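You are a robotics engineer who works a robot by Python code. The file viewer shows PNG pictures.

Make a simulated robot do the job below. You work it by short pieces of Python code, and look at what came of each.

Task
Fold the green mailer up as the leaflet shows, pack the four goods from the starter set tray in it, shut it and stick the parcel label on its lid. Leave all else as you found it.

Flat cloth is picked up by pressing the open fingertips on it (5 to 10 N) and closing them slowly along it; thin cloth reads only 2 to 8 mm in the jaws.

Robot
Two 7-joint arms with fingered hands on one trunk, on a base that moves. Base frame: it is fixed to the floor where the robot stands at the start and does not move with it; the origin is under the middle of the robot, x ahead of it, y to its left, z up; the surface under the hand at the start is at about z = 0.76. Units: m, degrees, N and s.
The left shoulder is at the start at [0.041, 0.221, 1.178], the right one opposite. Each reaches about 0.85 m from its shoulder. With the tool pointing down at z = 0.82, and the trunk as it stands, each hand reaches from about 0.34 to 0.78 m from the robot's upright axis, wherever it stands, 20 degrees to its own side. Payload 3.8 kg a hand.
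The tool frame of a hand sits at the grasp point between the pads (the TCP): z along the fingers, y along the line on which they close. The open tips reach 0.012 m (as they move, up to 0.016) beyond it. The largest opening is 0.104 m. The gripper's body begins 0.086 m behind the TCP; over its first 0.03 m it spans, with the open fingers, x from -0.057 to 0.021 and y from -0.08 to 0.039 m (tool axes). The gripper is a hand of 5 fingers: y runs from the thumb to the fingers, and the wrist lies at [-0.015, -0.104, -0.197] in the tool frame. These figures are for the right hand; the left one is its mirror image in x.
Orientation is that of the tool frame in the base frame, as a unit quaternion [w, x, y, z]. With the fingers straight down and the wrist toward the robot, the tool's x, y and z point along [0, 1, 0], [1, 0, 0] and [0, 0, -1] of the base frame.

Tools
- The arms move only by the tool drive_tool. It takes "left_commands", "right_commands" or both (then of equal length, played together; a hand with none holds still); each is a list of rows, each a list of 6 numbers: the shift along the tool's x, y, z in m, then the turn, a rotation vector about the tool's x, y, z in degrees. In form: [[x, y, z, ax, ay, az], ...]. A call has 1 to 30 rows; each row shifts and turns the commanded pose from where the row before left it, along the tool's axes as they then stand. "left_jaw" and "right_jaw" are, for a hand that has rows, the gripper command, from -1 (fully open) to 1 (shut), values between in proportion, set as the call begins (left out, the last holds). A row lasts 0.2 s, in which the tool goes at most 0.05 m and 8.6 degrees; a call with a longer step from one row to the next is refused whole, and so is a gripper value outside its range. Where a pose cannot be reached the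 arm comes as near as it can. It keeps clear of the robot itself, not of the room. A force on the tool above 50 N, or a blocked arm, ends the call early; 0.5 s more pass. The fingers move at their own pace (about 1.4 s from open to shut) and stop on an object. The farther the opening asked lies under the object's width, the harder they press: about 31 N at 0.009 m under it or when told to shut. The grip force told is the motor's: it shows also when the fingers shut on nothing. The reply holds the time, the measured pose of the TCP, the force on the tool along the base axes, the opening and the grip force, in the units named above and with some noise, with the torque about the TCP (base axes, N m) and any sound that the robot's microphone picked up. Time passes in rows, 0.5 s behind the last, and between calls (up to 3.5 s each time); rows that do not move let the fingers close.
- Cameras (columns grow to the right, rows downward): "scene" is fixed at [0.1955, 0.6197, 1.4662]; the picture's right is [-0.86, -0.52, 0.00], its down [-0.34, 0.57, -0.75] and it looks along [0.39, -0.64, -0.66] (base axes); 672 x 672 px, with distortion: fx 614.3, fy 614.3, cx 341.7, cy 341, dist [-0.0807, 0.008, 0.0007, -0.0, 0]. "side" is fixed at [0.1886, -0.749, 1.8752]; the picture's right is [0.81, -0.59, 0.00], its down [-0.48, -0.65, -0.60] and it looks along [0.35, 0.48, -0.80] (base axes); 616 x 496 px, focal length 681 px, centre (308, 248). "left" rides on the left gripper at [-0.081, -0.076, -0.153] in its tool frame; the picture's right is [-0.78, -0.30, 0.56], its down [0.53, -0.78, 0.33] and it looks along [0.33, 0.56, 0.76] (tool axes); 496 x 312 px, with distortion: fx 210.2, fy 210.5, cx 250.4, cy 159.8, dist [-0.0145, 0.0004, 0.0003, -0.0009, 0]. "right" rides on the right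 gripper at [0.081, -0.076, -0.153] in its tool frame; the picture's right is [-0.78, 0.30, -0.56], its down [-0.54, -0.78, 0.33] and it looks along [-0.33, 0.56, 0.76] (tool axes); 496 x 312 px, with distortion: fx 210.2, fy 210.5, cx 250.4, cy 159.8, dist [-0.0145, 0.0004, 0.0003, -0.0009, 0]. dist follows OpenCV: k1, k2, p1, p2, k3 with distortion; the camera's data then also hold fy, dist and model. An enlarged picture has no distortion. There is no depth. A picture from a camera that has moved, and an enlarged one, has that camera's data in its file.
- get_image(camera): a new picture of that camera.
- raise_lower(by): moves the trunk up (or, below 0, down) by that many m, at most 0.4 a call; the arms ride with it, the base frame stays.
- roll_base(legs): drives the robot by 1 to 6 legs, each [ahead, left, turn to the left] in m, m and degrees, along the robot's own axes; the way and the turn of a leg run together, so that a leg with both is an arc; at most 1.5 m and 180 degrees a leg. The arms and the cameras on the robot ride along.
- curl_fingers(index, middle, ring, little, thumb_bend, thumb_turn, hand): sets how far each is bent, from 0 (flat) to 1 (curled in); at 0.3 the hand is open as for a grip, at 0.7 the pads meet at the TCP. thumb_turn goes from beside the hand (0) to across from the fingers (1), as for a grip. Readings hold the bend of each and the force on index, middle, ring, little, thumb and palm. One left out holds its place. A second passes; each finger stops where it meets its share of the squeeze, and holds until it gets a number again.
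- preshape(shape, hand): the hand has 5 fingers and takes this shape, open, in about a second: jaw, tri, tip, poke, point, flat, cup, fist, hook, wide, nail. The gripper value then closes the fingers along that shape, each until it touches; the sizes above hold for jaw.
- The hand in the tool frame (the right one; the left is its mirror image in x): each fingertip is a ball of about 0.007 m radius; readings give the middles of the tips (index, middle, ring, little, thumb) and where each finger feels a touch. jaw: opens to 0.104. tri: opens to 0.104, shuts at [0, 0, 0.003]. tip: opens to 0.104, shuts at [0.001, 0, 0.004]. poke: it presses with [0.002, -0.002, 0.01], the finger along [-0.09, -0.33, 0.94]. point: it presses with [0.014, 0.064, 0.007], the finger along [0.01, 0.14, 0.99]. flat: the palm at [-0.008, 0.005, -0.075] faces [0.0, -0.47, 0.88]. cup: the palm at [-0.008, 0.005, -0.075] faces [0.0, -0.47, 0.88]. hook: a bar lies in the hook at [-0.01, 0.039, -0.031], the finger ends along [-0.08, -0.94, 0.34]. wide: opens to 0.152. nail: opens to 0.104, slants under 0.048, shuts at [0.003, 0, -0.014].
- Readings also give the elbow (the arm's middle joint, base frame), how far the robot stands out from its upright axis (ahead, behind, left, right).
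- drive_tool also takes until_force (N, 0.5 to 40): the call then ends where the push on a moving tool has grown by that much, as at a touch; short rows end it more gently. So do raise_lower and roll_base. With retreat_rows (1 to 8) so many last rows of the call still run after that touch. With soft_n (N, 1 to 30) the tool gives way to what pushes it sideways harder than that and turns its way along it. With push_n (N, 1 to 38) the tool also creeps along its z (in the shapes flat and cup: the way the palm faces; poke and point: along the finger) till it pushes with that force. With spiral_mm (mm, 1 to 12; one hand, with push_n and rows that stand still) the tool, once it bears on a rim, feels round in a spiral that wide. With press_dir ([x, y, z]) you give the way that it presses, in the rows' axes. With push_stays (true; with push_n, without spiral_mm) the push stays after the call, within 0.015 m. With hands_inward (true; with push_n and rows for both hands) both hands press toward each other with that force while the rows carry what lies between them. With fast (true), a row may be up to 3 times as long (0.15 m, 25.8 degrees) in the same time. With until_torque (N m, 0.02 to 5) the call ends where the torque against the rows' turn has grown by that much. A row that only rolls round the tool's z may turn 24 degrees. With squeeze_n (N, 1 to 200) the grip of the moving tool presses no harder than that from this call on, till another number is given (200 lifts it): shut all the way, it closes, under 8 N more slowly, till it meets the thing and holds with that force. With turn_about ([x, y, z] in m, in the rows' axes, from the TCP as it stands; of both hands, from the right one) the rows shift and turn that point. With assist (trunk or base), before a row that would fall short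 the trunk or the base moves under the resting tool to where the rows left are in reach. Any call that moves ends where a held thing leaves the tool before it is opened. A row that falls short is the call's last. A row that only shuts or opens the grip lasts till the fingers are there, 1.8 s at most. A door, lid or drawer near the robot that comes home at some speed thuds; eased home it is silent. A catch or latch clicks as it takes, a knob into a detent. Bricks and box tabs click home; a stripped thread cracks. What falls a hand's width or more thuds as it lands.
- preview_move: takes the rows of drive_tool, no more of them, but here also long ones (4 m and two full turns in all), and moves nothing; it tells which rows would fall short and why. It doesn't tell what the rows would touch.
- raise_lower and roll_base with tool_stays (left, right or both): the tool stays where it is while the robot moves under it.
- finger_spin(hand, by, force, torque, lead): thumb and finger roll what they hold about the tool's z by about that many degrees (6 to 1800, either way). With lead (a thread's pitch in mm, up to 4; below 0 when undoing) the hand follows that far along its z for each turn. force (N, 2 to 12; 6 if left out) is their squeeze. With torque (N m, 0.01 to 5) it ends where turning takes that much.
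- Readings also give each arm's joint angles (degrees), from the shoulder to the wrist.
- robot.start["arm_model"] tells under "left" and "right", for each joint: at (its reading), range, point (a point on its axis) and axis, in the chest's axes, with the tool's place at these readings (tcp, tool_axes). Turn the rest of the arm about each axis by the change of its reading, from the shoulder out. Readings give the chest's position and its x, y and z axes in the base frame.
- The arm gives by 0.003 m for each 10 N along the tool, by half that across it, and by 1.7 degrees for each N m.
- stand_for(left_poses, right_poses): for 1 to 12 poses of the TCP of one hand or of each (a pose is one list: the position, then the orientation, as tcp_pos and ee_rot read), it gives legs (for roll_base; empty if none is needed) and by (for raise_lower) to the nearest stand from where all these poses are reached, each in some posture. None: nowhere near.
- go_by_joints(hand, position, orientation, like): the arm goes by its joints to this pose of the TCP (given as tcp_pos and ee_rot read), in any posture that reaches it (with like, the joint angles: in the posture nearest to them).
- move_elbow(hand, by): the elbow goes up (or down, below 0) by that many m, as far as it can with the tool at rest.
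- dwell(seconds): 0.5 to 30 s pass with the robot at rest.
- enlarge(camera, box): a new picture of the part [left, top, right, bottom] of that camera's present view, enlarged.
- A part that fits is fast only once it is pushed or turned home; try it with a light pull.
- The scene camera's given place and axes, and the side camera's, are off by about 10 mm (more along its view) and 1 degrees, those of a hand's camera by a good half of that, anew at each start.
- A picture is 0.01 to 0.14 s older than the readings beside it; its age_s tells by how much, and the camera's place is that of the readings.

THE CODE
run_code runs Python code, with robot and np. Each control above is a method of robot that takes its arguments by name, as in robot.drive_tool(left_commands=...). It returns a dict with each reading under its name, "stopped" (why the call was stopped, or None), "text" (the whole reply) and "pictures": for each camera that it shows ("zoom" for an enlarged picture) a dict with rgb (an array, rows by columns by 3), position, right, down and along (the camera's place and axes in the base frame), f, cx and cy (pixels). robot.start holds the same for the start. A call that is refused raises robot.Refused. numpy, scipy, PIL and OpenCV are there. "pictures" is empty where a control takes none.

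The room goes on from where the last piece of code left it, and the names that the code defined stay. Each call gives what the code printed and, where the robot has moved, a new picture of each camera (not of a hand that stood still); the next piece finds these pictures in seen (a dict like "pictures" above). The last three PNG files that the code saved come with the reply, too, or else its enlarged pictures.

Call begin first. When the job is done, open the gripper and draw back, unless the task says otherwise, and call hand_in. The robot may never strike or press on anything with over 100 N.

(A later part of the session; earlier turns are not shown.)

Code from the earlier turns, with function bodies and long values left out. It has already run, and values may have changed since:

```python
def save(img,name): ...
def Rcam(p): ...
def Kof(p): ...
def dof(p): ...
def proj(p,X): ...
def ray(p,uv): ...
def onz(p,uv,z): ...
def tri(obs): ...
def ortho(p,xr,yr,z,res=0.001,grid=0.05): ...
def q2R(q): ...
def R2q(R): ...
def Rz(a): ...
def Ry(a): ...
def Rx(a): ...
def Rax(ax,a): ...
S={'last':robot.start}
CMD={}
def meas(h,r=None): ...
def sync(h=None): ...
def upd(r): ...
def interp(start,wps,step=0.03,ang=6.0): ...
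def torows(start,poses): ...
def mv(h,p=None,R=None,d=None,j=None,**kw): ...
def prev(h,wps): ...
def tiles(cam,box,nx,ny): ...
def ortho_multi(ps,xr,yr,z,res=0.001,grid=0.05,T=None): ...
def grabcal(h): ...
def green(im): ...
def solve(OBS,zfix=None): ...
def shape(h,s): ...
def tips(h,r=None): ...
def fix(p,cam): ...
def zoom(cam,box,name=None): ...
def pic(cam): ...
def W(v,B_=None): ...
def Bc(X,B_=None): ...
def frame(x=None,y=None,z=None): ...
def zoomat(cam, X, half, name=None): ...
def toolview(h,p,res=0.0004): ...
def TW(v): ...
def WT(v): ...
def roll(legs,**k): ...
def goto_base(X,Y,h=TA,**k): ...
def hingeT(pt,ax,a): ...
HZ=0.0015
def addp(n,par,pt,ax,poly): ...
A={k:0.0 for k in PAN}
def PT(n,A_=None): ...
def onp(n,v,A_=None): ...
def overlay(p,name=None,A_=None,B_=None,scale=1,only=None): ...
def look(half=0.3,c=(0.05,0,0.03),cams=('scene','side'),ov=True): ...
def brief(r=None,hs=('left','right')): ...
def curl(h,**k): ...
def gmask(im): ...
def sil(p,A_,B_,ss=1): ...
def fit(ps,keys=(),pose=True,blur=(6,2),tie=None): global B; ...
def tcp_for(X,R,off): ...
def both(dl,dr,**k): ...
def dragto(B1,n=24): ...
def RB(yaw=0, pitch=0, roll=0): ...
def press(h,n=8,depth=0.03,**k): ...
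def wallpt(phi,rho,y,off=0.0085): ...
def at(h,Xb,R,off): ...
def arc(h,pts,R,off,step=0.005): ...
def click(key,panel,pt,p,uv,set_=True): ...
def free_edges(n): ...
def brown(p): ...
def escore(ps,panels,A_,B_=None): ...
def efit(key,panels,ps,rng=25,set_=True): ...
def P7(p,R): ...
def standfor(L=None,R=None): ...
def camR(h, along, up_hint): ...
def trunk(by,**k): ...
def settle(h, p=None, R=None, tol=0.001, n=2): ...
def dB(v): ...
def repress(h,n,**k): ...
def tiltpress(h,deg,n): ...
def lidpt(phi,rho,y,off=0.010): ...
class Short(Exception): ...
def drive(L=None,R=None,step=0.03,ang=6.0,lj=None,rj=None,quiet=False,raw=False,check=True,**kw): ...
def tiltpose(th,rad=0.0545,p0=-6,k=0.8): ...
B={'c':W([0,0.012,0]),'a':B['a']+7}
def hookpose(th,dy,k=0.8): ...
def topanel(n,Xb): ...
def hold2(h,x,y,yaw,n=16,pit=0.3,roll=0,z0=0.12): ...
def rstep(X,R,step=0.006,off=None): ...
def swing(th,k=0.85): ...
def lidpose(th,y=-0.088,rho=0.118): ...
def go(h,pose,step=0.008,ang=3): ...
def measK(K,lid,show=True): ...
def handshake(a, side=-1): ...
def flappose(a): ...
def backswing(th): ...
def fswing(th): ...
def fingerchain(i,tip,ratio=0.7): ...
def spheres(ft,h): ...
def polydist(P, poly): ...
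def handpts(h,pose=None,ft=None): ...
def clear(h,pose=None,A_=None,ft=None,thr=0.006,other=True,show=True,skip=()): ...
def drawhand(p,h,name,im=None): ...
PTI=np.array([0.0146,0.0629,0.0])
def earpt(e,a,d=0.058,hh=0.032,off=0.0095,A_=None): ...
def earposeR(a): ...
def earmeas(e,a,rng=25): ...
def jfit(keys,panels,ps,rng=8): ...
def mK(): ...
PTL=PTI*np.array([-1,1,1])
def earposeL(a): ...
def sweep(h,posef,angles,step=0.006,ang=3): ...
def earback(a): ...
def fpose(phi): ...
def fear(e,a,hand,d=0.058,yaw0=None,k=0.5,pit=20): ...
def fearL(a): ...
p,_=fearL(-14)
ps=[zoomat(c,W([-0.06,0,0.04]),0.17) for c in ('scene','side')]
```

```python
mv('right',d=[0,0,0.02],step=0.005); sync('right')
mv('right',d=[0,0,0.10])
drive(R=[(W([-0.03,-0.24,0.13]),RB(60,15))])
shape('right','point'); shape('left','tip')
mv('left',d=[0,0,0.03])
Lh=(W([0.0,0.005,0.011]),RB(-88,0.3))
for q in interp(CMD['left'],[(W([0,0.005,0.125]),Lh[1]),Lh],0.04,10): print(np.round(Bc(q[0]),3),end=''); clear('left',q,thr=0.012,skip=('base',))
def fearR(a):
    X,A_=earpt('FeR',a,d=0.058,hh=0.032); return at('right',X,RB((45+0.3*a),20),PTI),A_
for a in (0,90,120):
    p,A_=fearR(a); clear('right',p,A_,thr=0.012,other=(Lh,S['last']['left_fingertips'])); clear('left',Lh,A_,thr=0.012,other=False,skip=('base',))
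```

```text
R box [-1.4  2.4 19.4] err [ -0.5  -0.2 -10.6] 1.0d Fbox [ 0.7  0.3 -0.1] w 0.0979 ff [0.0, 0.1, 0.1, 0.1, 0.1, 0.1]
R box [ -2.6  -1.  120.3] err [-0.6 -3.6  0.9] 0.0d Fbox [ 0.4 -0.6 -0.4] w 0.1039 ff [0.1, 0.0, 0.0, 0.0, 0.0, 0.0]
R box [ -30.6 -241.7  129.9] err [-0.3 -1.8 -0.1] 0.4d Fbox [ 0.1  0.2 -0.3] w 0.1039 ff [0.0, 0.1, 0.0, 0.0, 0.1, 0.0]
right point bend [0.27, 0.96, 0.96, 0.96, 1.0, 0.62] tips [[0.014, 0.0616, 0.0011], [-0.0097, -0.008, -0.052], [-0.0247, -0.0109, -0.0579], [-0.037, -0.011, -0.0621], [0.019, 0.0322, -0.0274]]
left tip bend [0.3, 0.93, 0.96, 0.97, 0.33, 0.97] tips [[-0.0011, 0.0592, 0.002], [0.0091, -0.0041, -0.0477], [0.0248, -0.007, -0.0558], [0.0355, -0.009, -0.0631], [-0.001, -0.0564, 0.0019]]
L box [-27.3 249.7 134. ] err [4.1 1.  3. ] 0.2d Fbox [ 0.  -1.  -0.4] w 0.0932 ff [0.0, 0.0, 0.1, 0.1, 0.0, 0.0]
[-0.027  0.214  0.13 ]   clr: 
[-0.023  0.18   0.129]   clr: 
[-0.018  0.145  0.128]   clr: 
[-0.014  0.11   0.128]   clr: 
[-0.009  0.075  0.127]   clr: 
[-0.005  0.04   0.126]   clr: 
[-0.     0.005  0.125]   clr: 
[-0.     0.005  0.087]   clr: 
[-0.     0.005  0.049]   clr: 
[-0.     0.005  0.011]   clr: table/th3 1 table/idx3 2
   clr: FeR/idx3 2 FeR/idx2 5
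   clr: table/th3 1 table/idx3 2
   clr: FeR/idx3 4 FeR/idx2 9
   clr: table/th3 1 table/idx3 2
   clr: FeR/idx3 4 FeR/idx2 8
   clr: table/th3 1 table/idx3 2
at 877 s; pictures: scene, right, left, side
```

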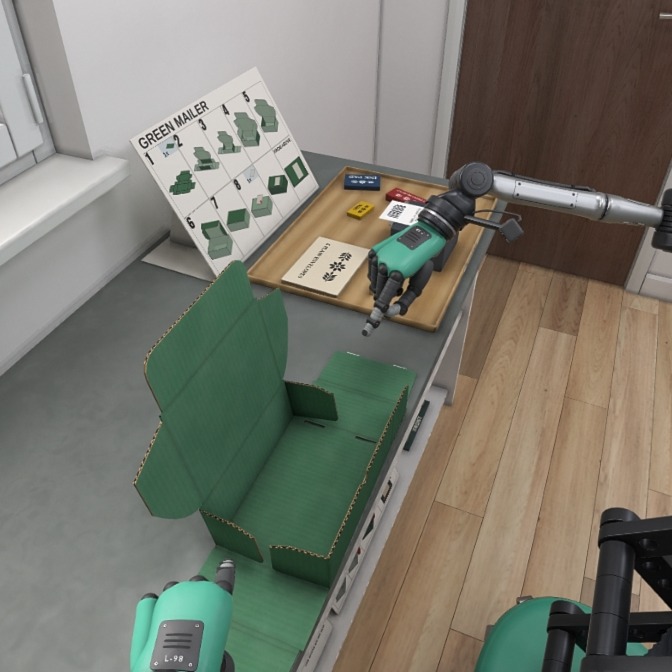

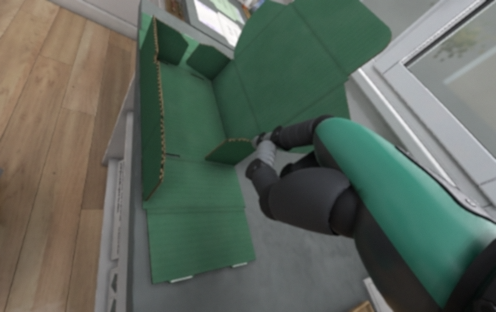

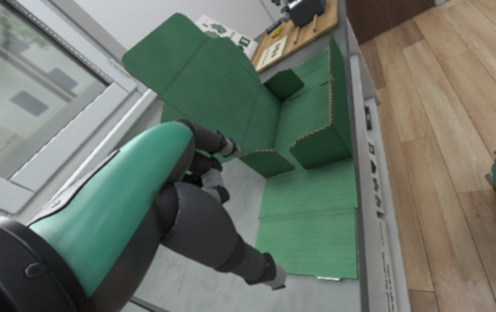

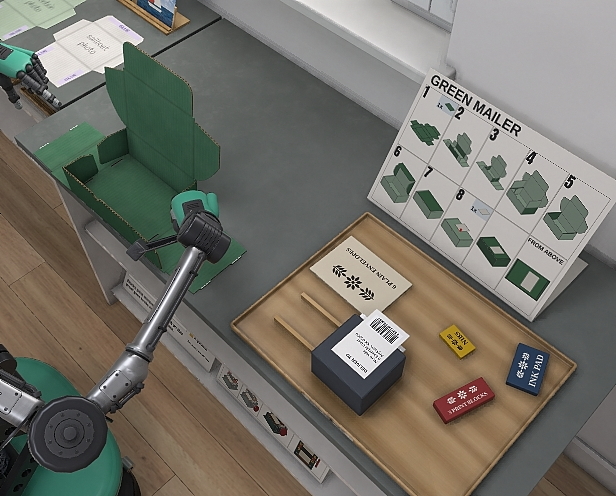

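```python
sync('left')
hold2('left',0.0,0.005,-88,n=16,z0=0.125)
PTI2=np.array(S['last']['right_fingertips'][0])
def fearR(a):
    X,A_=earpt('FeR',a,d=0.058,hh=0.032); return at('right',X,RB((45+0.3*a),20),PTI2),A_
p,_=fearR(-14); hi=(p[0]+dB([0,-0.02,0.085]),p[1])
for q in interp(CMD['right'],[hi,p],0.03,10): print(np.round(Bc(q[0]),3),end=''); clear('right',q,thr=0.008)
drive(R=[hi]); drive(R=[p],step=0.02); sync('right')
sweep('right',fearR,[0,15,30,45,60,75,90,102,112,119])
Ls=earmeas('FeR',118,rng=15)
```

```text
L box [0.5 3.2 9.9] err [0. 0. 0.] 0.0d Fbox [-0.5  1.5 16.1] w 0.089 ff [8.8, 0.0, 0.0, 0.0, 6.8, 0.1]
[-0.056 -0.239  0.123]   clr: 
[-0.082 -0.238  0.115]   clr: 
[-0.108 -0.237  0.108]   clr: 
[-0.134 -0.236  0.1  ]   clr: 
[-0.134 -0.229  0.072]   clr: 
[-0.134 -0.222  0.044]   clr: 
[-0.134 -0.216  0.015]   clr: 
R box [-133.8 -236.2  101. ] err [ 0.6 -0.4  0.6] 0.5d Fbox [ 0.   0.7 -0.4] w 0.0 ff [0.1, 0.1, 0.1, 0.0, 0.1, 0.0]
R box [-134.  -217.1   15.1] err [ 0.6 -1.3 -0.3] 0.5d Fbox [ 0.1  0.1 -0.4] w 0.0 ff [0.0, 0.0, 0.0, 0.1, 0.1, 0.0]
0 [0.0, 0.1, 0.0, 0.1, 0.0, 0.0] [-0.   0.5 -0.1] err [-2.1  1.1  0.9] hold [8.6, 0.0, 0.1, 0.0, 6.7, 0.1]  
15 [1.0, 0.0, 0.1, 0.0, 0.0, 0.0] [ 0.1 -1.1  0.5] err [0.1 1.3 1.3] hold [7.8, 0.0, 0.0, 0.1, 8.1, 0.0]  
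30 [1.2, 0.1, 0.1, 0.1, 0.1, 0.0] [-0.6 -0.4 -1.1] err [-1.1  0.5  1.3] hold [8.6, 0.0, 0.0, 0.0, 7.0, 0.0]  
45 [1.0, 0.0, 0.1, 0.1, 0.0, 0.0] [-1.1 -1.2 -0.8] err [-0.7 -0.6 -1. ] hold [8.3, 0.0, 0.0, 0.0, 7.7, 0.1]  
60 [0.8, 0.0, 0.0, 0.1, 0.0, 0.0] [-0.3 -0.2 -0.2] err [0.9 2.5 0.1] hold [8.5, 0.0, 0.0, 0.1, 7.8, 0.0]  
75 [1.0, 0.0, 0.0, 0.0, 0.0, 0.0] [ 0.2 -1.   0.1] err [-0.1  0.3 -0.2] hold [8.8, 0.0, 0.0, 0.0, 7.3, 0.0]  
90 [0.7, 0.0, 0.1, 0.1, 0.1, 0.0] [ 0.3 -0.1 -0.6] err [0.2 1.4 0.9] hold [8.7, 0.1, 0.1, 0.0, 7.6, 0.0]  
102 [0.8, 0.1, 0.0, 0.0, 0.0, 0.1] [ 0.1 -0.5 -0.9] err [ 0.1  0.3 -1.8] hold [9.0, 0.0, 0.0, 0.0, 7.1, 0.0]  
112 [0.8, 0.0, 0.1, 0.1, 0.0, 0.0] [ 0.7 -1.  -0.3] err [ 0.   0.2 -0.1] hold [9.3, 0.1, 0.1, 0.0, 7.0, 0.0]  
119 [0.6, 0.0, 0.1, 0.0, 0.0, 0.0] [ 0.2 -0.5  1.2] err [ 1.2  0.7 -0.1] hold [8.9, 0.1, 0.0, 0.0, 7.1, 0.0]  
FeR = 122.5 per view [123.  121.5] [0.31 0.24]
at 908 s; pictures: scene, right, left, side, a.png, b.png
```

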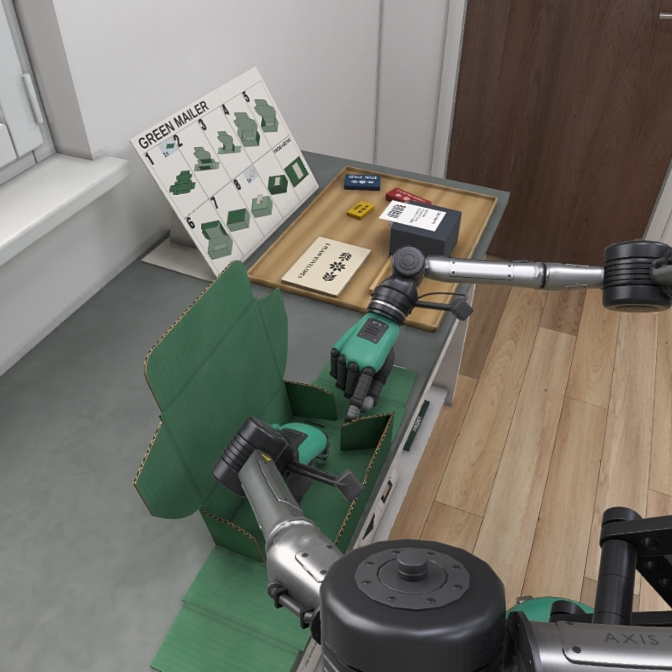

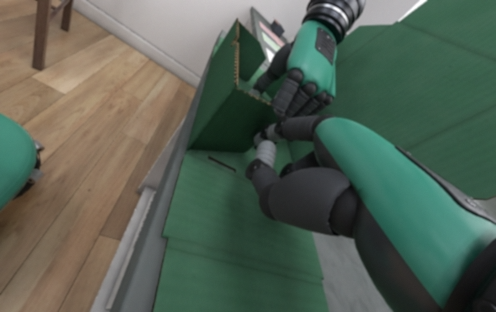

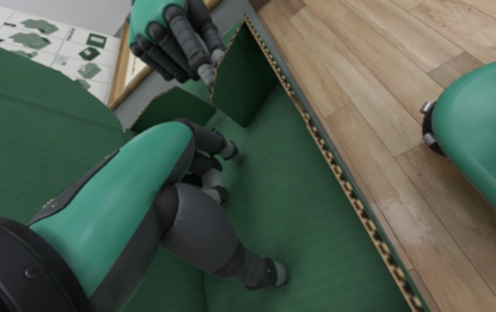

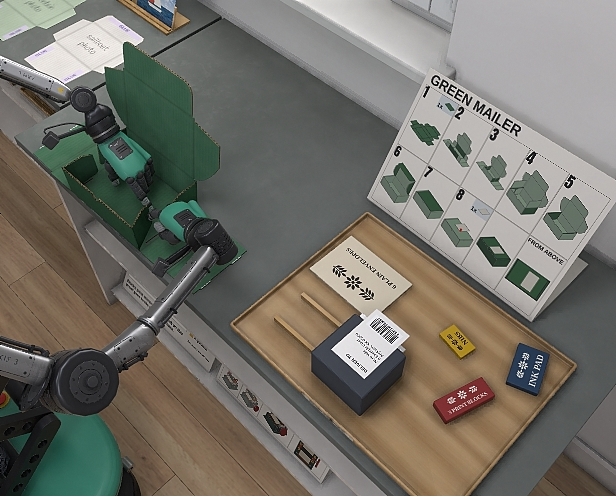

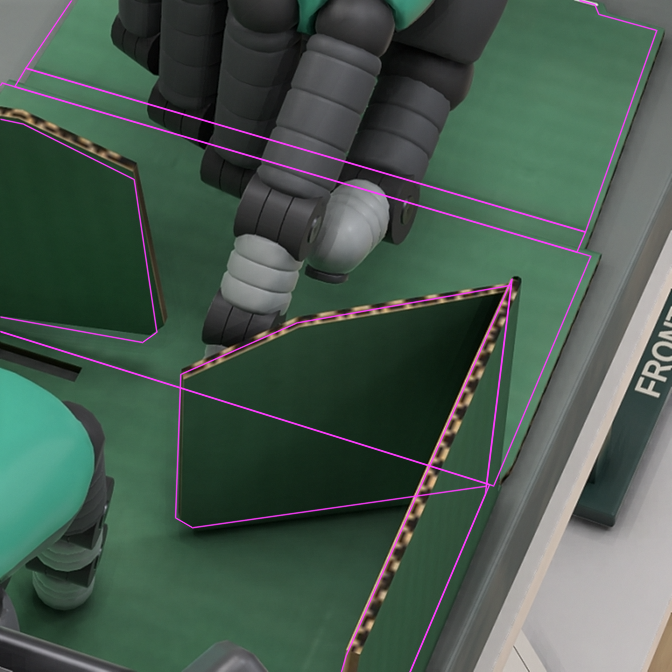

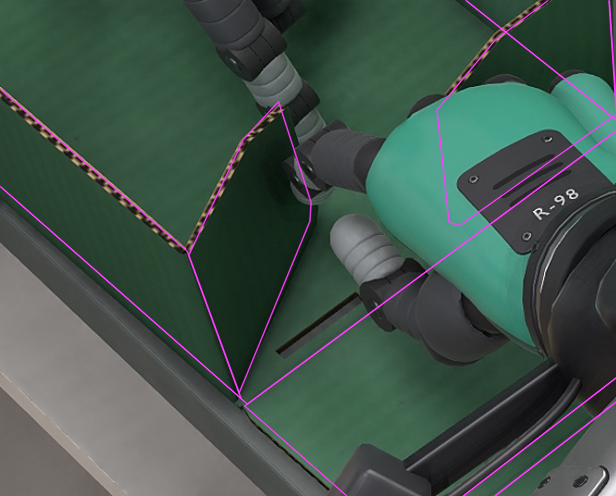

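```python
sweep('right',fearR,[105,90,75])
mv('right',d=dB([0,-0.04,0.02]))
mv('right',d=dB([0,-0.01,0.08]))
mv('left',d=[0,0,0.02],step=0.005); sync('left')
mv('left',d=[0,0,0.11])
drive(L=[(W([-0.03,0.28,0.14]),RB(-80,5))])
A['FeR']=90
ps=[zoomat(c,W([0.03,0,0.06]),0.33) for c in ('scene','side')]
fit(ps,keys=('K','lid'))
ps2=[zoomat(c,W([0.0,0,0.04]),0.17) for c in ('scene','side')]
for e in ('F','FeR','KeR','FeL','KeL'): efit(e,[e],ps2,rng=12)
overlay(ps2[0],'a.png'); overlay(ps2[1],'b.png')
```

```text
105 [0.2, 0.0, 0.0, 0.0, 0.0, 0.0] [ 0.2 -0.  -0.3] err [-0.6  0.3 -0.2] hold [8.4, 0.0, 0.0, 0.0, 8.2, 0.1]  
90 [0.0, 0.1, 0.1, 0.1, 0.1, 0.0] [ 0.8 -0.3  0.4] err [ 0.3  0.6 -0.8] hold [8.9, 0.0, 0.1, 0.1, 7.8, 0.1]  
75 [0.0, 0.1, 0.0, 0.0, 0.0, 0.1] [0.9 1.1 0.2] err [-0.1  1.6  0. ] hold [8.5, 0.1, 0.0, 0.0, 8.2, 0.0]  
R box [ -32.4 -234.9   35.6] err [ 0.3  1.4 -1.1] 0.5d Fbox [ 0.   0.6 -0.4] w 0.0003 ff [0.0, 0.1, 0.0, 0.0, 0.0, 0.0]
R box [ -34.5 -245.8  116.3] err [-1.6  0.1 -0.4] 0.6d Fbox [0.8 0.1 0.1] w 0.0003 ff [0.0, 0.0, 0.1, 0.0, 0.0, 0.0]
L box [-3.1  3.9 22.1] err [-3.6  0.1 -7.8] 0.2d Fbox [ 0.1 -0.5 -0.4] w 0.0895 ff [0.0, 0.0, 0.0, 0.1, 0.0, 0.0]
L box [ -0.9   5.2 131.3] err [ 1.9  1.6 -0.8] 0.0d Fbox [-0.7  0.7 -0.3] w 0.0906 ff [0.1, 0.0, 0.0, 0.1, 0.1, 0.0]
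L box [-26.9 281.1 140. ] err [2.9 1.6 0. ] 0.2d Fbox [-0.7 -1.5  0.2] w 0.0906 ff [0.0, 0.0, 0.1, 0.0, 0.0, 0.0]
B [0.4985 0.1632 0.76  ] 9.67 {'K': np.float64(83.3), 'lid': np.float64(-3.8)}
F = 88.5 per view [88.5 88.5] [0.74 0.55]
FeR = 89.5 per view [89.5 89.5] [0.19 0.13]
KeR = 84.0 per view [83. 86.] [0.16 0.14]
FeL = 89.0 per view [89.  88.5] [0.23 0.11]
KeL = 86.0 per view [86.5 84.5] [0.3  0.09]
at 926 s; pictures: scene, right, left, side, a.png, b.png
```

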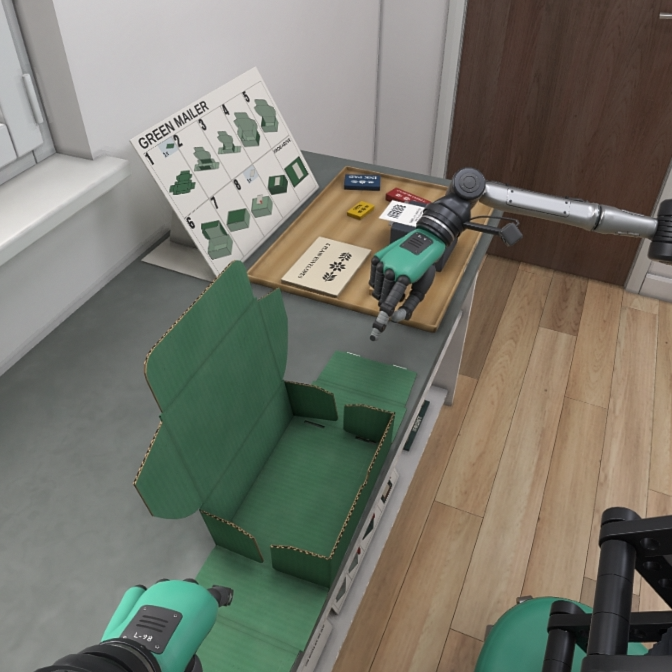

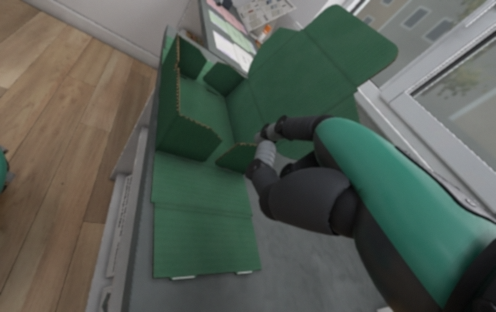

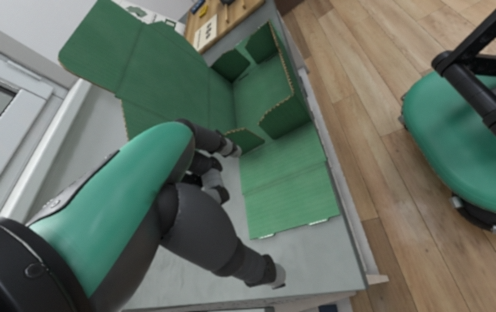

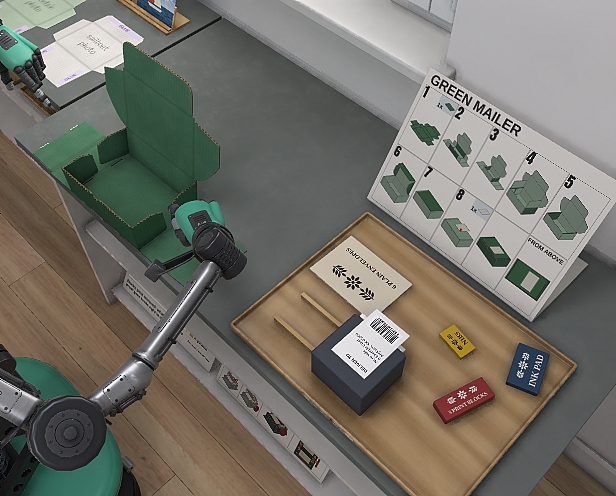

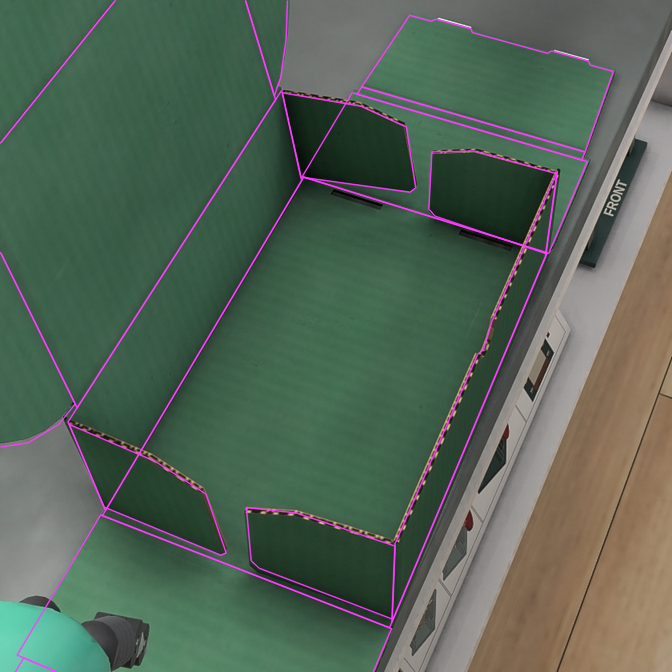

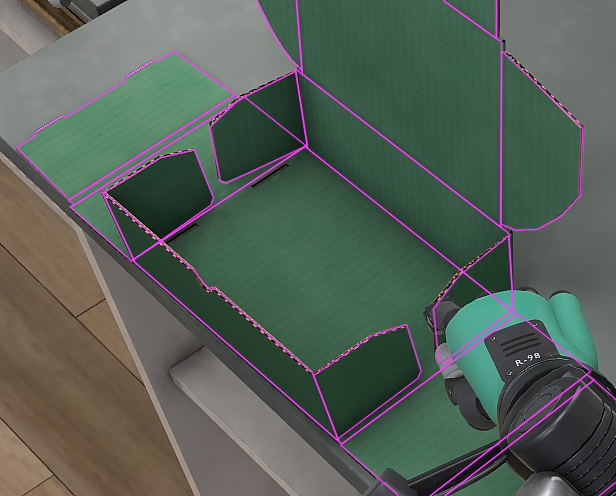

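```python
A['KeR']=85.5; A['KeL']=85.5
Rp=RB(-90,0.3,-14)
ft=S['last']['left_fingertips']; print(ft)
for x in (-0.05,-0.066):
    clear('left',(W([x,0,0.022]),Rp),thr=0.015)
Bt={'c':TW([0.463,0.163,0.76]),'a':7.0}; print(Bt, WT(Bt['c']))
Rt=Rz(Bt['a']-B['a'])@Rp
wps=[(W([-0.045,0,0.13]),Rp),(W([-0.05,0,0.022]),Rp),(W([-0.064,0,0.022]),Rp),(W([-0.0675,0,0.022],Bt),Rt)]
print(prev('left',wps)[:200])
for q in interp(CMD['left'],wps[:2],0.04,10): print(np.round(Bc(q[0]),3),end=''); clear('left',q,thr=0.012)
```

```text
[[0.0002, 0.0578, 0.0022], [0.0088, -0.0036, -0.0477], [0.0244, -0.0071, -0.0552], [0.0363, -0.0078, -0.0621], [0.0002, -0.0595, 0.0015]]
   clr: base/th3 10 base/idx3 10 table/th3 12 table/idx3 13
   clr: F/th3 2 F/idx3 2 F/idx2 4 F/th2 5 F/idx1 6 F/th1 8 base/th3 10 base/idx3 10
{'c': array([0.4354, 0.2266, 0.76  ]), 'a': 7.0} [0.463 0.163 0.76 ]
every row is in reach
left fingertips at the last pose, as now bent (base frame): [[0.376, 0.162, 0.779], [0.389, 0.226, 0.825], [0.406, 0.231, 0.828], [0.419, 0.233, 0.833], [0.363, 0.278, 0.78]]
[-0.031  0.239  0.139]   clr: 
[-0.033  0.199  0.137]   clr: 
[-0.035  0.159  0.136]   clr: 
[-0.038  0.12   0.134]   clr: 
[-0.04   0.08   0.133]   clr: 
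[-0.043  0.04   0.131]   clr: 
[-0.045 -0.     0.13 ]   clr: 
[-0.047 -0.     0.094]   clr: 
[-0.048 -0.     0.058]   clr: 
[-0.05  -0.     0.022]   clr: base/th3 10 base/idx3 10
at 928 s; pictures: scene, side
```

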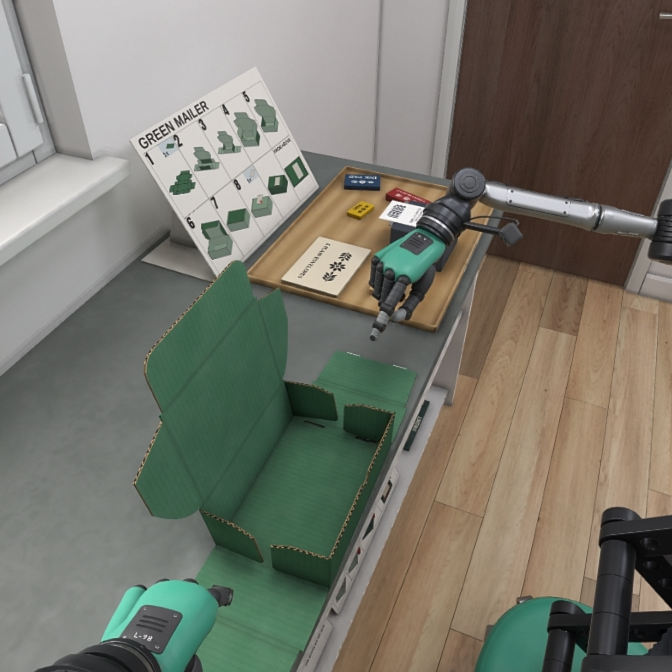

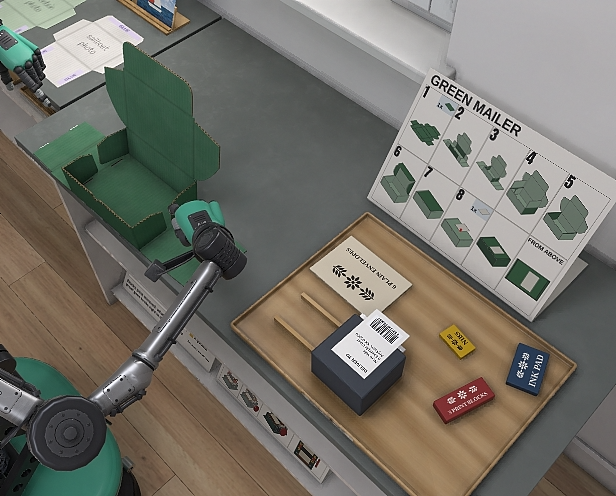

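```python
drive(L=wps[:1]); sync('left'); drive(L=wps[1:2],step=0.02); drive(L=wps[2:],step=0.004)
mv('left',d=dB([0.018,0,0.002]),step=0.008)
mv('left',d=[0,0,0.11])
B={'c':np.array(Bt['c']),'a':7.0}
ps=[zoomat(c,W([0.03,0,0.06]),0.33) for c in ('scene','side')]
fit(ps,keys=('K','lid'))
overlay(ps[0],'a.png'); overlay(ps[1],'b.png')
```

```text
L box [-43.4   2.  128.2] err [ 1.2  2.3 -1.8] 0.3d Fbox [-0.7  0.3 -0.6] w 0.0906 ff [0.1, 0.0, 0.0, 0.0, 0.0, 0.0]
L box [-49.5   0.6  23.3] err [0.4 0.7 1.3] 0.4d Fbox [-0.3 -0.7 -0.9] w 0.0906 ff [0.0, 0.0, 0.1, 0.0, 0.1, 0.1]
L box [-101.4    3.4   25.5] err [ 1.6 -0.3  3.5] 0.4d Fbox [-0.6 -0.6 -0.7] w 0.0906 ff [0.2, 0.0, 0.1, 0.0, 0.1, 0.1]
L box [-83.9   3.5  27. ] err [ 1.  -0.3  3. ] 0.4d Fbox [0.4 0.7 0.5] w 0.0906 ff [0.0, 0.0, 0.1, 0.1, 0.1, 0.1]
L box [-84.4   2.8 136.1] err [ 0.7 -1.   2.1] 0.4d Fbox [0.5 0.  0.3] w 0.0906 ff [0.0, 0.1, 0.0, 0.0, 0.0, 0.0]
B [0.4652 0.162  0.76  ] 7.0 {'K': np.float64(84.0), 'lid': np.float64(-4.1)}
at 942 s; pictures: scene, left, side, a.png, b.png
```

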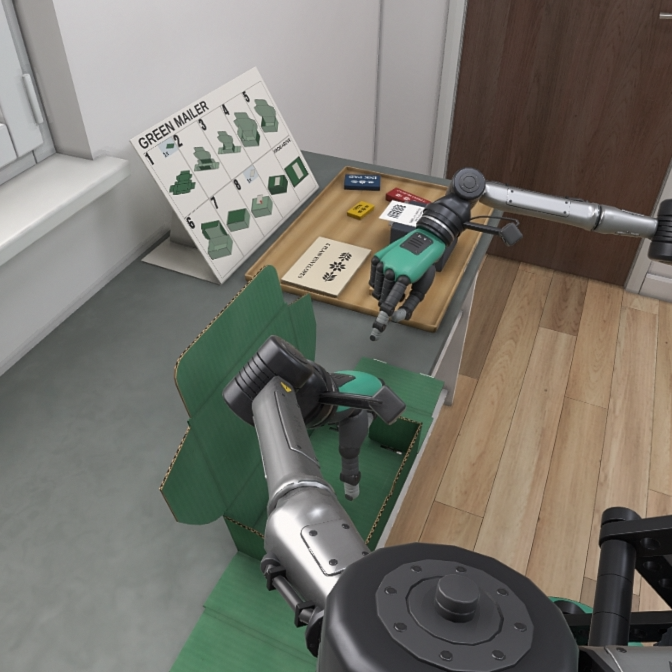

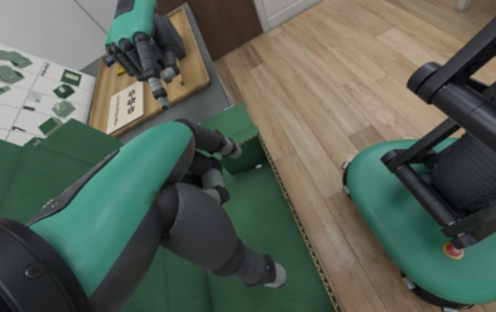

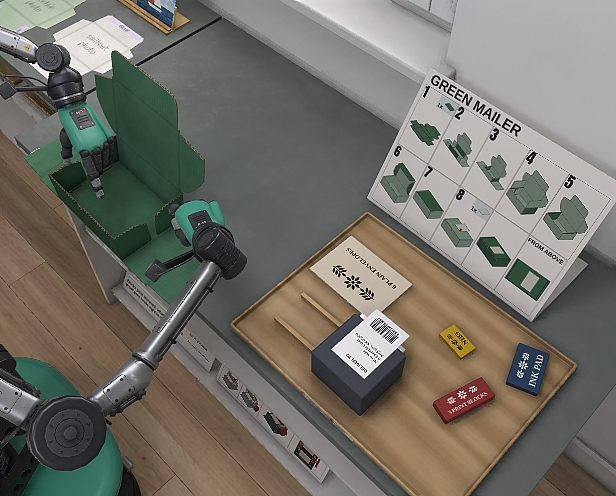

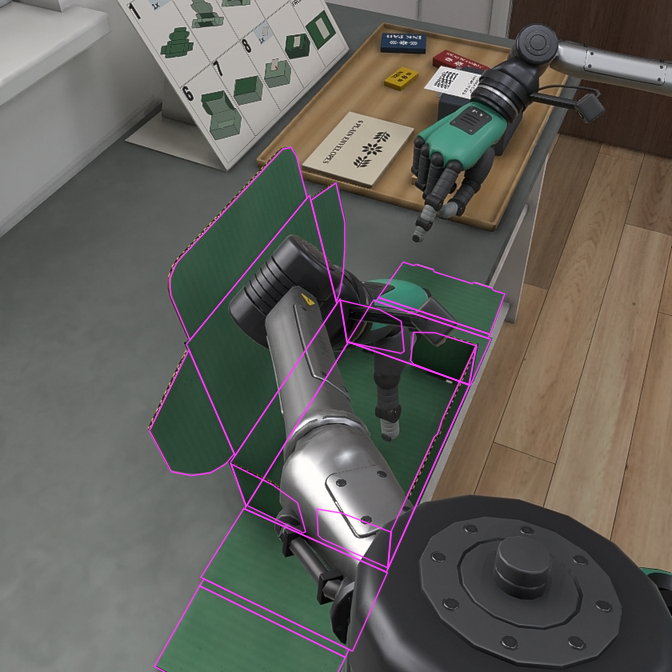

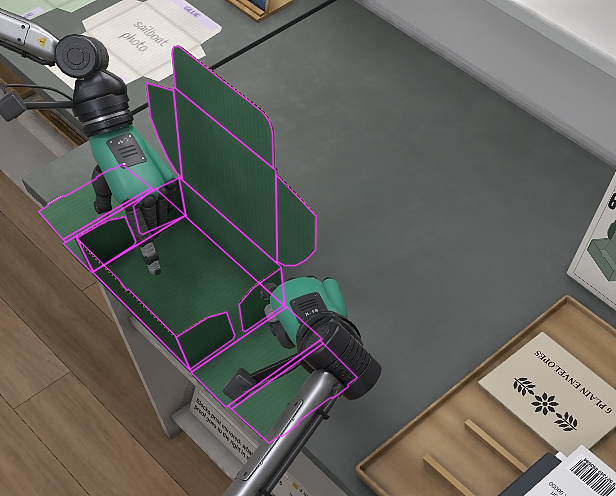

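```python
shape('right','nail')
r=upd(robot.drive_tool(right_commands=[[0]*6]*5,right_jaw=0.2))
curl('right',index=0.95)
THr=np.array(S['last']['right_fingertips'][4]); print(THr)
def sideA(s,Sa,phi,A_=None,split=0.5):
    A_=dict(A_ or A); A_['S'+s]=Sa; A_['P'+s]=phi*split; A_['I'+s]=phi*(1-split); return A_
def hookpose(s,Sa,rho=0.122,pit=35,off=0.0095,k=0.8,TH_=None,xin=0.011):
    sg=1 if s=='L' else -1; h='left' if s=='L' else 'right'
    phi=min(Sa,35)/35*22
    A_=sideA(s,Sa,phi if Sa>0 else 0)
    X=onp('I'+s,[-0.072+xin,sg*(0.118+rho),HZ-off],A_)
    R=Rz(B['a'])@Rx(sg*k*max(0,Sa+phi))@Rz(-B['a'])@RB(0,pit)
    return at(h,X,R,TH_ if TH_ is not None else THr),A_
for a in (-4,0,20,40,60,72):
    p,A_=hookpose('R',a); print(a,np.round(Bc(p[0]),3),end=''); clear('right',p,A_,thr=0.012,other=False)
print(prev('right',[hookpose('R',a)[0] for a in (0,20,40,60,72)])[:400])
standfor(R=[hookpose('R',a)[0] for a in (0,40,72)],L=[(W([0,0.05,0.011]),RB(-88))])
```

```text
right nail bend [0.31, 0.94, 0.96, 0.97, 0.32, 0.95] tips [[0.0009, 0.058, 0.0022], [-0.0088, -0.0041, -0.0477], [-0.0249, -0.0075, -0.0564], [-0.0359, -0.0088, -0.0619], [0.0007, -0.0571, 0.0031]]
right bend [0.74, 0.93, 0.95, 0.96, 0.41, 1.0] tips [[0.0055, 0.0154, -0.0181], [-0.0089, -0.0044, -0.0469], [-0.0244, -0.0078, -0.0557], [-0.0359, -0.0088, -0.0619], [0.0005, -0.0292, -0.0157]]
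[ 0.0005 -0.0292 -0.0157]
-4 [-0.028 -0.24  -0.013]   clr: table/th2 -34 table/th3 -34 table/th1 -9 IR/th3 0 table/idx3 4 IR/th2 6 table/mid2 8 table/mid3 8
0 [-0.028 -0.24  -0.004]   clr: table/th2 -26 table/th3 -26 table/th1 -1 IR/th3 0 IR/th2 6 IR/idx3 9 IR/th1 11
20 [-0.028 -0.232  0.047]   clr: IR/th3 0 IR/th2 6 IR/idx3 10 IR/th1 11
40 [-0.028 -0.204  0.089]   clr: IR/th3 0 IR/th2 6 IR/ring2 10 IR/ring3 10 IR/idx3 10 IR/th1 11 IR/mid2 11 IR/mid3 11
60 [-0.028 -0.169  0.113]   clr: IR/th3 0 IR/th2 6 IR/ring2 7 IR/ring3 7 IR/idx3 10 IR/mid2 10 IR/mid3 10 IR/th1 11
72 [-0.028 -0.145  0.122]   clr: IR/th3 0 IR/ring2 6 IR/ring3 6 IR/th2 6 IR/mid2 9 IR/mid3 9 IR/idx3 9 IR/th1 11
every row is in reach
right fingertips at the last pose, as now bent (base frame): [[0.423, 0.103, 0.881], [0.392, 0.108, 0.899], [0.385, 0.108, 0.915], [0.38, 0.109, 0.927], [0.395, 0.071, 0.879]]
{'text': 'legs: [[0.075, 0.0, 0.0]]\nby: 0.0', 'legs': [[0.075, 0.0, 0.0]], 'by': 0.0}
at 950 s; pictures: scene, right, side
```

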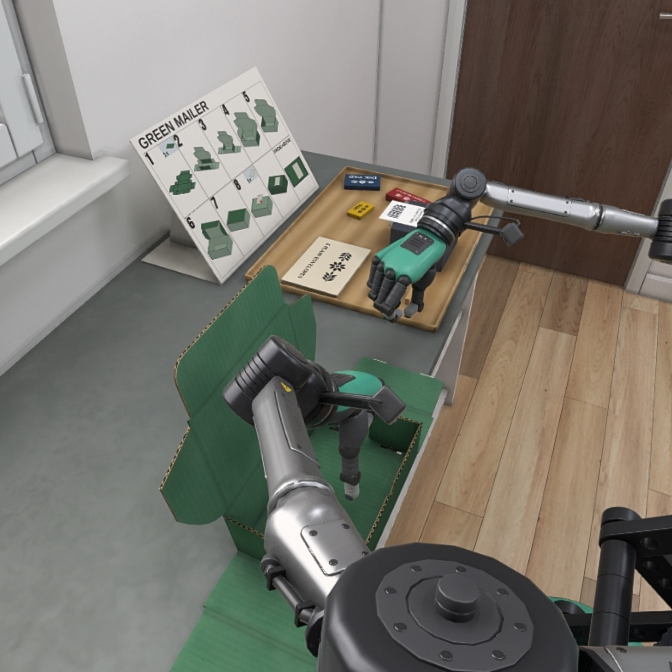

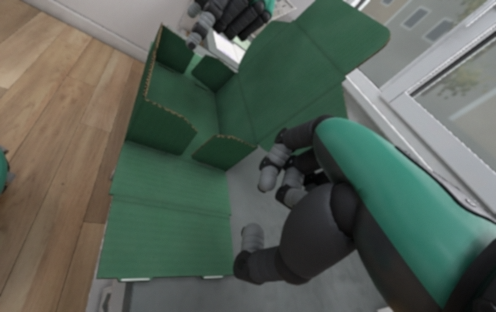

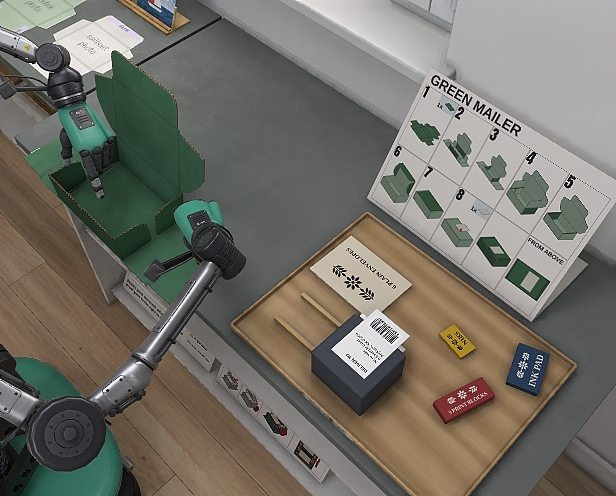

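```python
JO=np.array([[0.006,0.059,0.003],[-0.011,0.059,0.004],[-0.028,0.06,0],[-0.043,0.057,-0.019],[0,-0.06,0.002]])
JS=np.array([[0.006,0.007,0.004],[-0.011,0.007,0.004],[-0.027,0.008,0],[-0.042,0.01,-0.012],[0,-0.008,0.003]])
def jawtips(j,h='right'):
    t=(j+1)/2; T_=JO*(1-t)+JS*t; T_=T_.copy(); T_[:,2]+=0.004*4*t*(1-t)
    if h=='left': T_[:,0]*=-1
    return T_
def gap2j(g): return float(np.clip(1-2*(g-0.015)/0.104,-1,1))
def rollpose(s,Sa,phi,r=0.055,xc=-0.012,split=0.5,pit=None,dth=0.0):
    sg=1 if s=='L' else -1; h='left' if s=='L' else 'right'
    A_=sideA(s,Sa,phi,split=split)
    if pit is None: pit=np.interp(Sa+phi,[50,120,150,180,210,240,270],[54,48,42,30,15,2,-6])
    Xf=onp('I'+s,[xc+0.011,sg*(0.2+r),HZ-0.0085],A_)
    g=min(0.119,(0.1275+dth-sg*Xf[1])/np.cos(np.radians(pit))) if Sa>=89 and phi>=70 else 0.119
    if Sa>=89 and 40<phi<70: g=np.interp(phi,[40,70],[0.119,0.09])
    j=gap2j(g); ft=jawtips(j,h)
    return at(h,Xf,RB(-sg*90,pit),ft[1]),A_,j,ft
seq=[(48,0),(58,0),(70,15),(80,25),(90,35),(90,50),(90,70),(90,90),(90,110),(90,130),(90,150),(90,165),(90,180)]
for a,ph in seq:
    p,A_,j,ft=rollpose('R',a,ph); th=Bc(p[0]+p[1]@ft[4])
    print(a,ph,np.round(Bc(p[0]),3),'j %.2f'%j,'th',np.round(th,3),end=''); clear('right',p,A_,ft=ft,thr=0.008,other=False)
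standfor(R=[hookpose('R',a)[0] for a in (0,40,85)]+[rollpose('R',a,ph)[0] for a,ph in seq[::2]],L=[(W([0,0.05,0.011]),RB(-88))])
print(WT([*S['last']['robot x, y, heading'][:2],0]))
```

```text
48 0 [-0.012 -0.254  0.052] j -1.00 th [-0.012 -0.288  0.003]   clr: table/th3 -5 IR/mid2 -3 IR/mid3 -3 IR/ring3 -0 IR/idx3 -0 IR/ring2 2 IR/idx2 4 IR/lit3 7
58 0 [-0.012 -0.236  0.068] j -1.00 th [-0.012 -0.271  0.019]   clr: IR/mid3 -0 IR/mid2 0 IR/idx3 0 IR/ring3 0 IR/ring2 5 IR/idx2 7
70 15 [-0.012 -0.199  0.09 ] j -1.00 th [-0.012 -0.235  0.042]   clr: IR/mid3 -0 IR/idx3 0 IR/ring3 2 IR/mid2 7
80 25 [-0.012 -0.166  0.096] j -1.00 th [-0.012 -0.204  0.049]   clr: IR/mid3 -0 IR/idx3 1 IR/ring3 3
90 35 [-0.012 -0.134  0.093] j -1.00 th [-0.012 -0.174  0.047]   clr: IR/mid3 -0 IR/idx3 1 IR/ring3 4
90 50 [-0.012 -0.121  0.091] j -0.81 th [-0.012 -0.158  0.05 ]   clr: IR/mid3 -0 IR/idx3 1 IR/ring3 4
90 70 [-0.012 -0.101  0.091] j -0.23 th [-0.012 -0.128  0.062]   clr: IR/mid3 -0 IR/idx3 0 SR/th3 1 IR/ring3 4 FeR/th3 4
90 90 [-0.012 -0.096  0.077] j -0.25 th [-0.012 -0.128  0.051]   clr: IR/mid3 -0 IR/idx3 0 SR/th3 1 FeR/th3 4 IR/ring3 4
90 110 [-0.012 -0.095  0.065] j -0.14 th [-0.012 -0.128  0.046]   clr: IR/mid3 -0 IR/idx3 0 SR/th3 1 FeR/th3 3 IR/ring3 3
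90 130 [-0.012 -0.097  0.053] j 0.05 th [-0.012 -0.128  0.04 ]   clr: IR/mid3 -0 IR/idx3 0 SR/th3 1 IR/ring3 3 FeR/th3 3
90 150 [-0.012 -0.102  0.042] j 0.30 th [-0.012 -0.128  0.034]   clr: IR/mid3 -0 IR/idx3 -0 SR/th3 0 IR/ring3 3 FeR/th3 3
90 165 [-0.012 -0.107  0.034] j 0.54 th [-0.012 -0.127  0.029]   clr: IR/mid3 -0 IR/idx3 -0 SR/th3 0 IR/ring3 2 FeR/th3 3 IR/lit3 7
90 180 [-0.012 -0.114  0.028] j 0.81 th [-0.012 -0.127  0.025]   clr: IR/mid3 -0 IR/idx3 -0 SR/th3 0 IR/ring3 1 FeR/th3 3 IR/lit3 4 FeR/idx3 4 FeR/mid3 5
{'text': 'legs: [[0.0, -0.075, 0.0]]\nby: -0.1', 'legs': [[0.0, -0.075, 0.0]], 'by': -0.1}
[-0.0335  0.1489  0.    ]
at 952 s; pictures: scene, side
```

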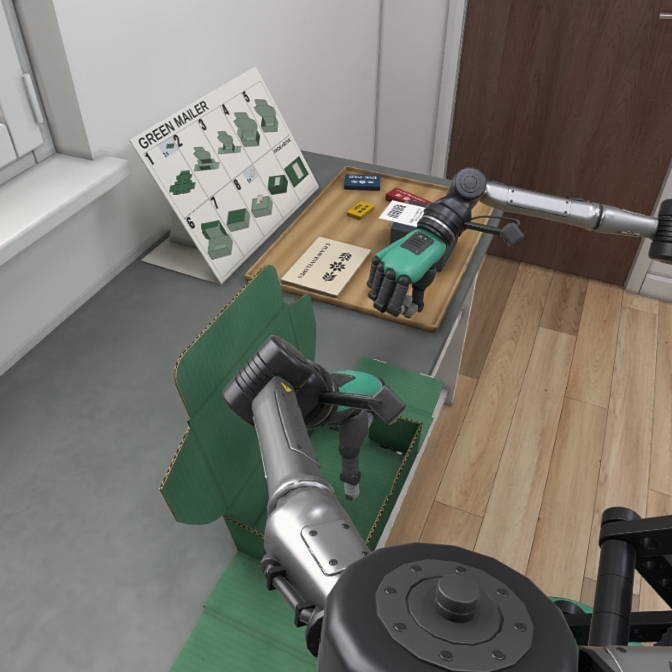

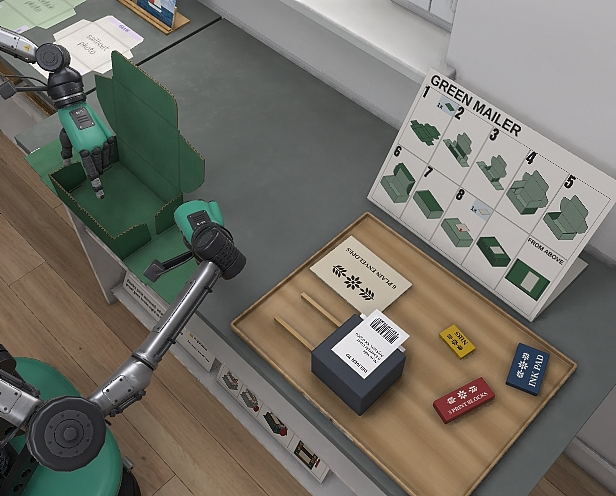

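```python
goto_base(-0.02,0.075,tool_stays='both')
trunk(-0.08,tool_stays='both')
brief()
print(prev('right',[hookpose('R',a,pit=40)[0] for a in (0,20,40,60,75,88)])[:400])
print(prev('right',[rollpose('R',a,ph)[0] for a,ph in seq])[:400])
print(prev('left',[(W([0,0.05,0.011]),RB(-88))])[:300])
print(S['last']['left_elbow'],S['last']['right_elbow'])
```

```text
base [-0.0276, 0.0764, 8.1] None
chest [0.0175 0.0781 1.0855] [-0.16, 0.297] None
L box [-51.2   3.1 136.6] err [0. 0. 0.] 0.0d Fbox [0.  0.1 0.3] w 0.0906 ff [0.1, 0.1, 0.1, 0.0, 0.0, 0.0]
R box [  11.3 -244.2  116.7] err [0. 0. 0.] 0.0d Fbox [ 0.4 -0.3 -0.7] w 0.0237 ff [0.0, 0.0, 0.0, 0.1, 0.1, 0.0]
every row is in reach
right fingertips at the last pose, as now bent (base frame): [[0.38, 0.14, 0.88], [0.387, 0.144, 0.894], [0.379, 0.147, 0.911], [0.372, 0.15, 0.922], [0.393, 0.105, 0.883]]
every row is in reach
right fingertips at the last pose, as now bent (base frame): [[0.437, 0.104, 0.837], [0.45, 0.114, 0.835], [0.466, 0.114, 0.843], [0.477, 0.114, 0.85], [0.443, 0.085, 0.805]]
every row is in reach
left fingertips at the last pose, as now bent (base frame): [[0.441, 0.218, 0.769], [0.44, 0.281, 0.818], [0.455, 0.286, 0.826], [0.466, 0.289, 0.833], [0.422, 0.334, 0.77]]
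[0.1821, 0.5326, 1.1517] [0.1963, -0.36, 0.9336]
at 960 s; pictures: scene, side
```

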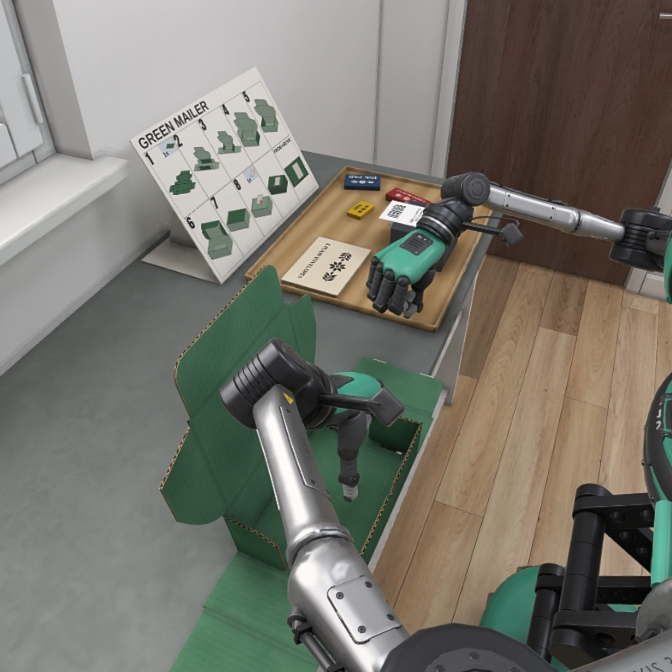

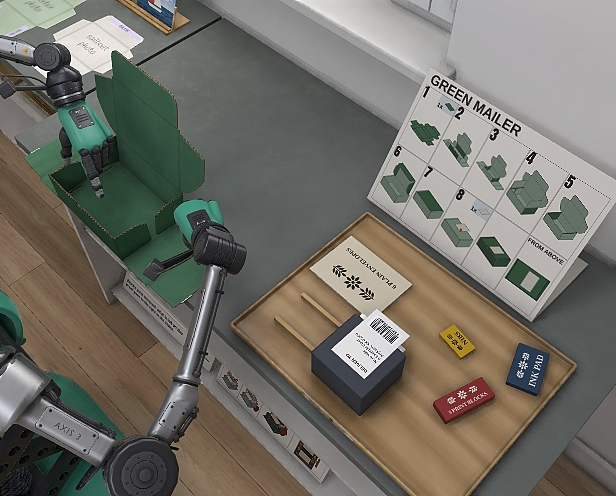

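```python
def hold2(h,x,y,yaw,n=16,pit=0.3,roll=0,z0=0.12,j=-1):
    R=RB(yaw,pit,roll)
    drive(**{h[0].upper():[(W([x,y,z0]),R)]},**{h[0]+'j':j},quiet=True); sync(h)
    clear(h,(W([x,y,0.014]),R),thr=0.008,skip=('base',))
    drive(**{h[0].upper():[(W([x,y,0.032]),R)]},quiet=True)
    mv(h,d=[0,0,-0.03],step=0.002,until_force=3,quiet=True)
    r=upd(robot.drive_tool(push_n=n,push_stays=True,**{h+'_commands':[[0]*6]*5})); sync(h)
    for i in range(4):
        f=r[h+'_finger forces']; d=f[0]-f[4]
        if abs(d)<0.45*n: break
        r=upd(robot.drive_tool(push_n=n,push_stays=True,**{h+'_commands':[[0,0,0,-np.sign(d)*0.35,0,0]]*3+[[0]*6]*3})); sync(h)
    brief(r,(h,)); return r
hold2('left',0.002,0.046,-88,n=18,z0=0.13,j=-0.45)
p0,_=hookpose('R',0,pit=40,off=0.013)
pre=(p0[0]+dB([-0.028,0,0]),p0[1]); hi=(pre[0]+[0,0,0.07],p0[1])
clear('right',p0,thr=0.012)
drive(R=[hi]); sync('right'); drive(R=[pre],step=0.015)
pz=zoomat('side',W([-0.07,-0.24,0]),0.09); overlay(pz,'a.png')
pz=zoomat('scene',W([-0.07,-0.24,0]),0.09); overlay(pz,'b.png')
```

```text
clr: table/th3 3 table/idx3 3
L box [ 1.9 45.1 14.2] err [0. 0. 0.] 0.0d Fbox [-1.   0.8 18.3] w 0.0685 ff [11.5, 0.0, 0.0, 0.1, 6.0, 0.0]
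   clr: table/th2 -31 table/th3 -31 table/th1 -7 IR/th3 4 IR/idx2 9 IR/idx3 9 IR/th2 9 IR/th1 10
Traceback (most recent call last):
  File "code118", line 17, in <module>
    drive(R=[hi]); sync('right'); drive(R=[pre],step=0.015)
    ~~~~~^^^^^^^^
  File "code45", line 16, in drive
    if 'fall short' in t: raise Short(t.split('fingertips')[0][:500])
                          ^^^^^^^^^^^^^^^^^^^^^^^^^^^^^^^^^^^^^^^^^^^
Short: right hand would fall short: row 8, 9, 10, 11, 12, 13 (row 8: joint 4 at its end (1 is at the shoulder); short by 0.007 m and 5.0 degrees; the last pose is in reach with the trunk moved by 0.05 m; with assist the robot looks for a place from which the rows are in reach)
right
at 969 s; pictures: scene, left, side
```

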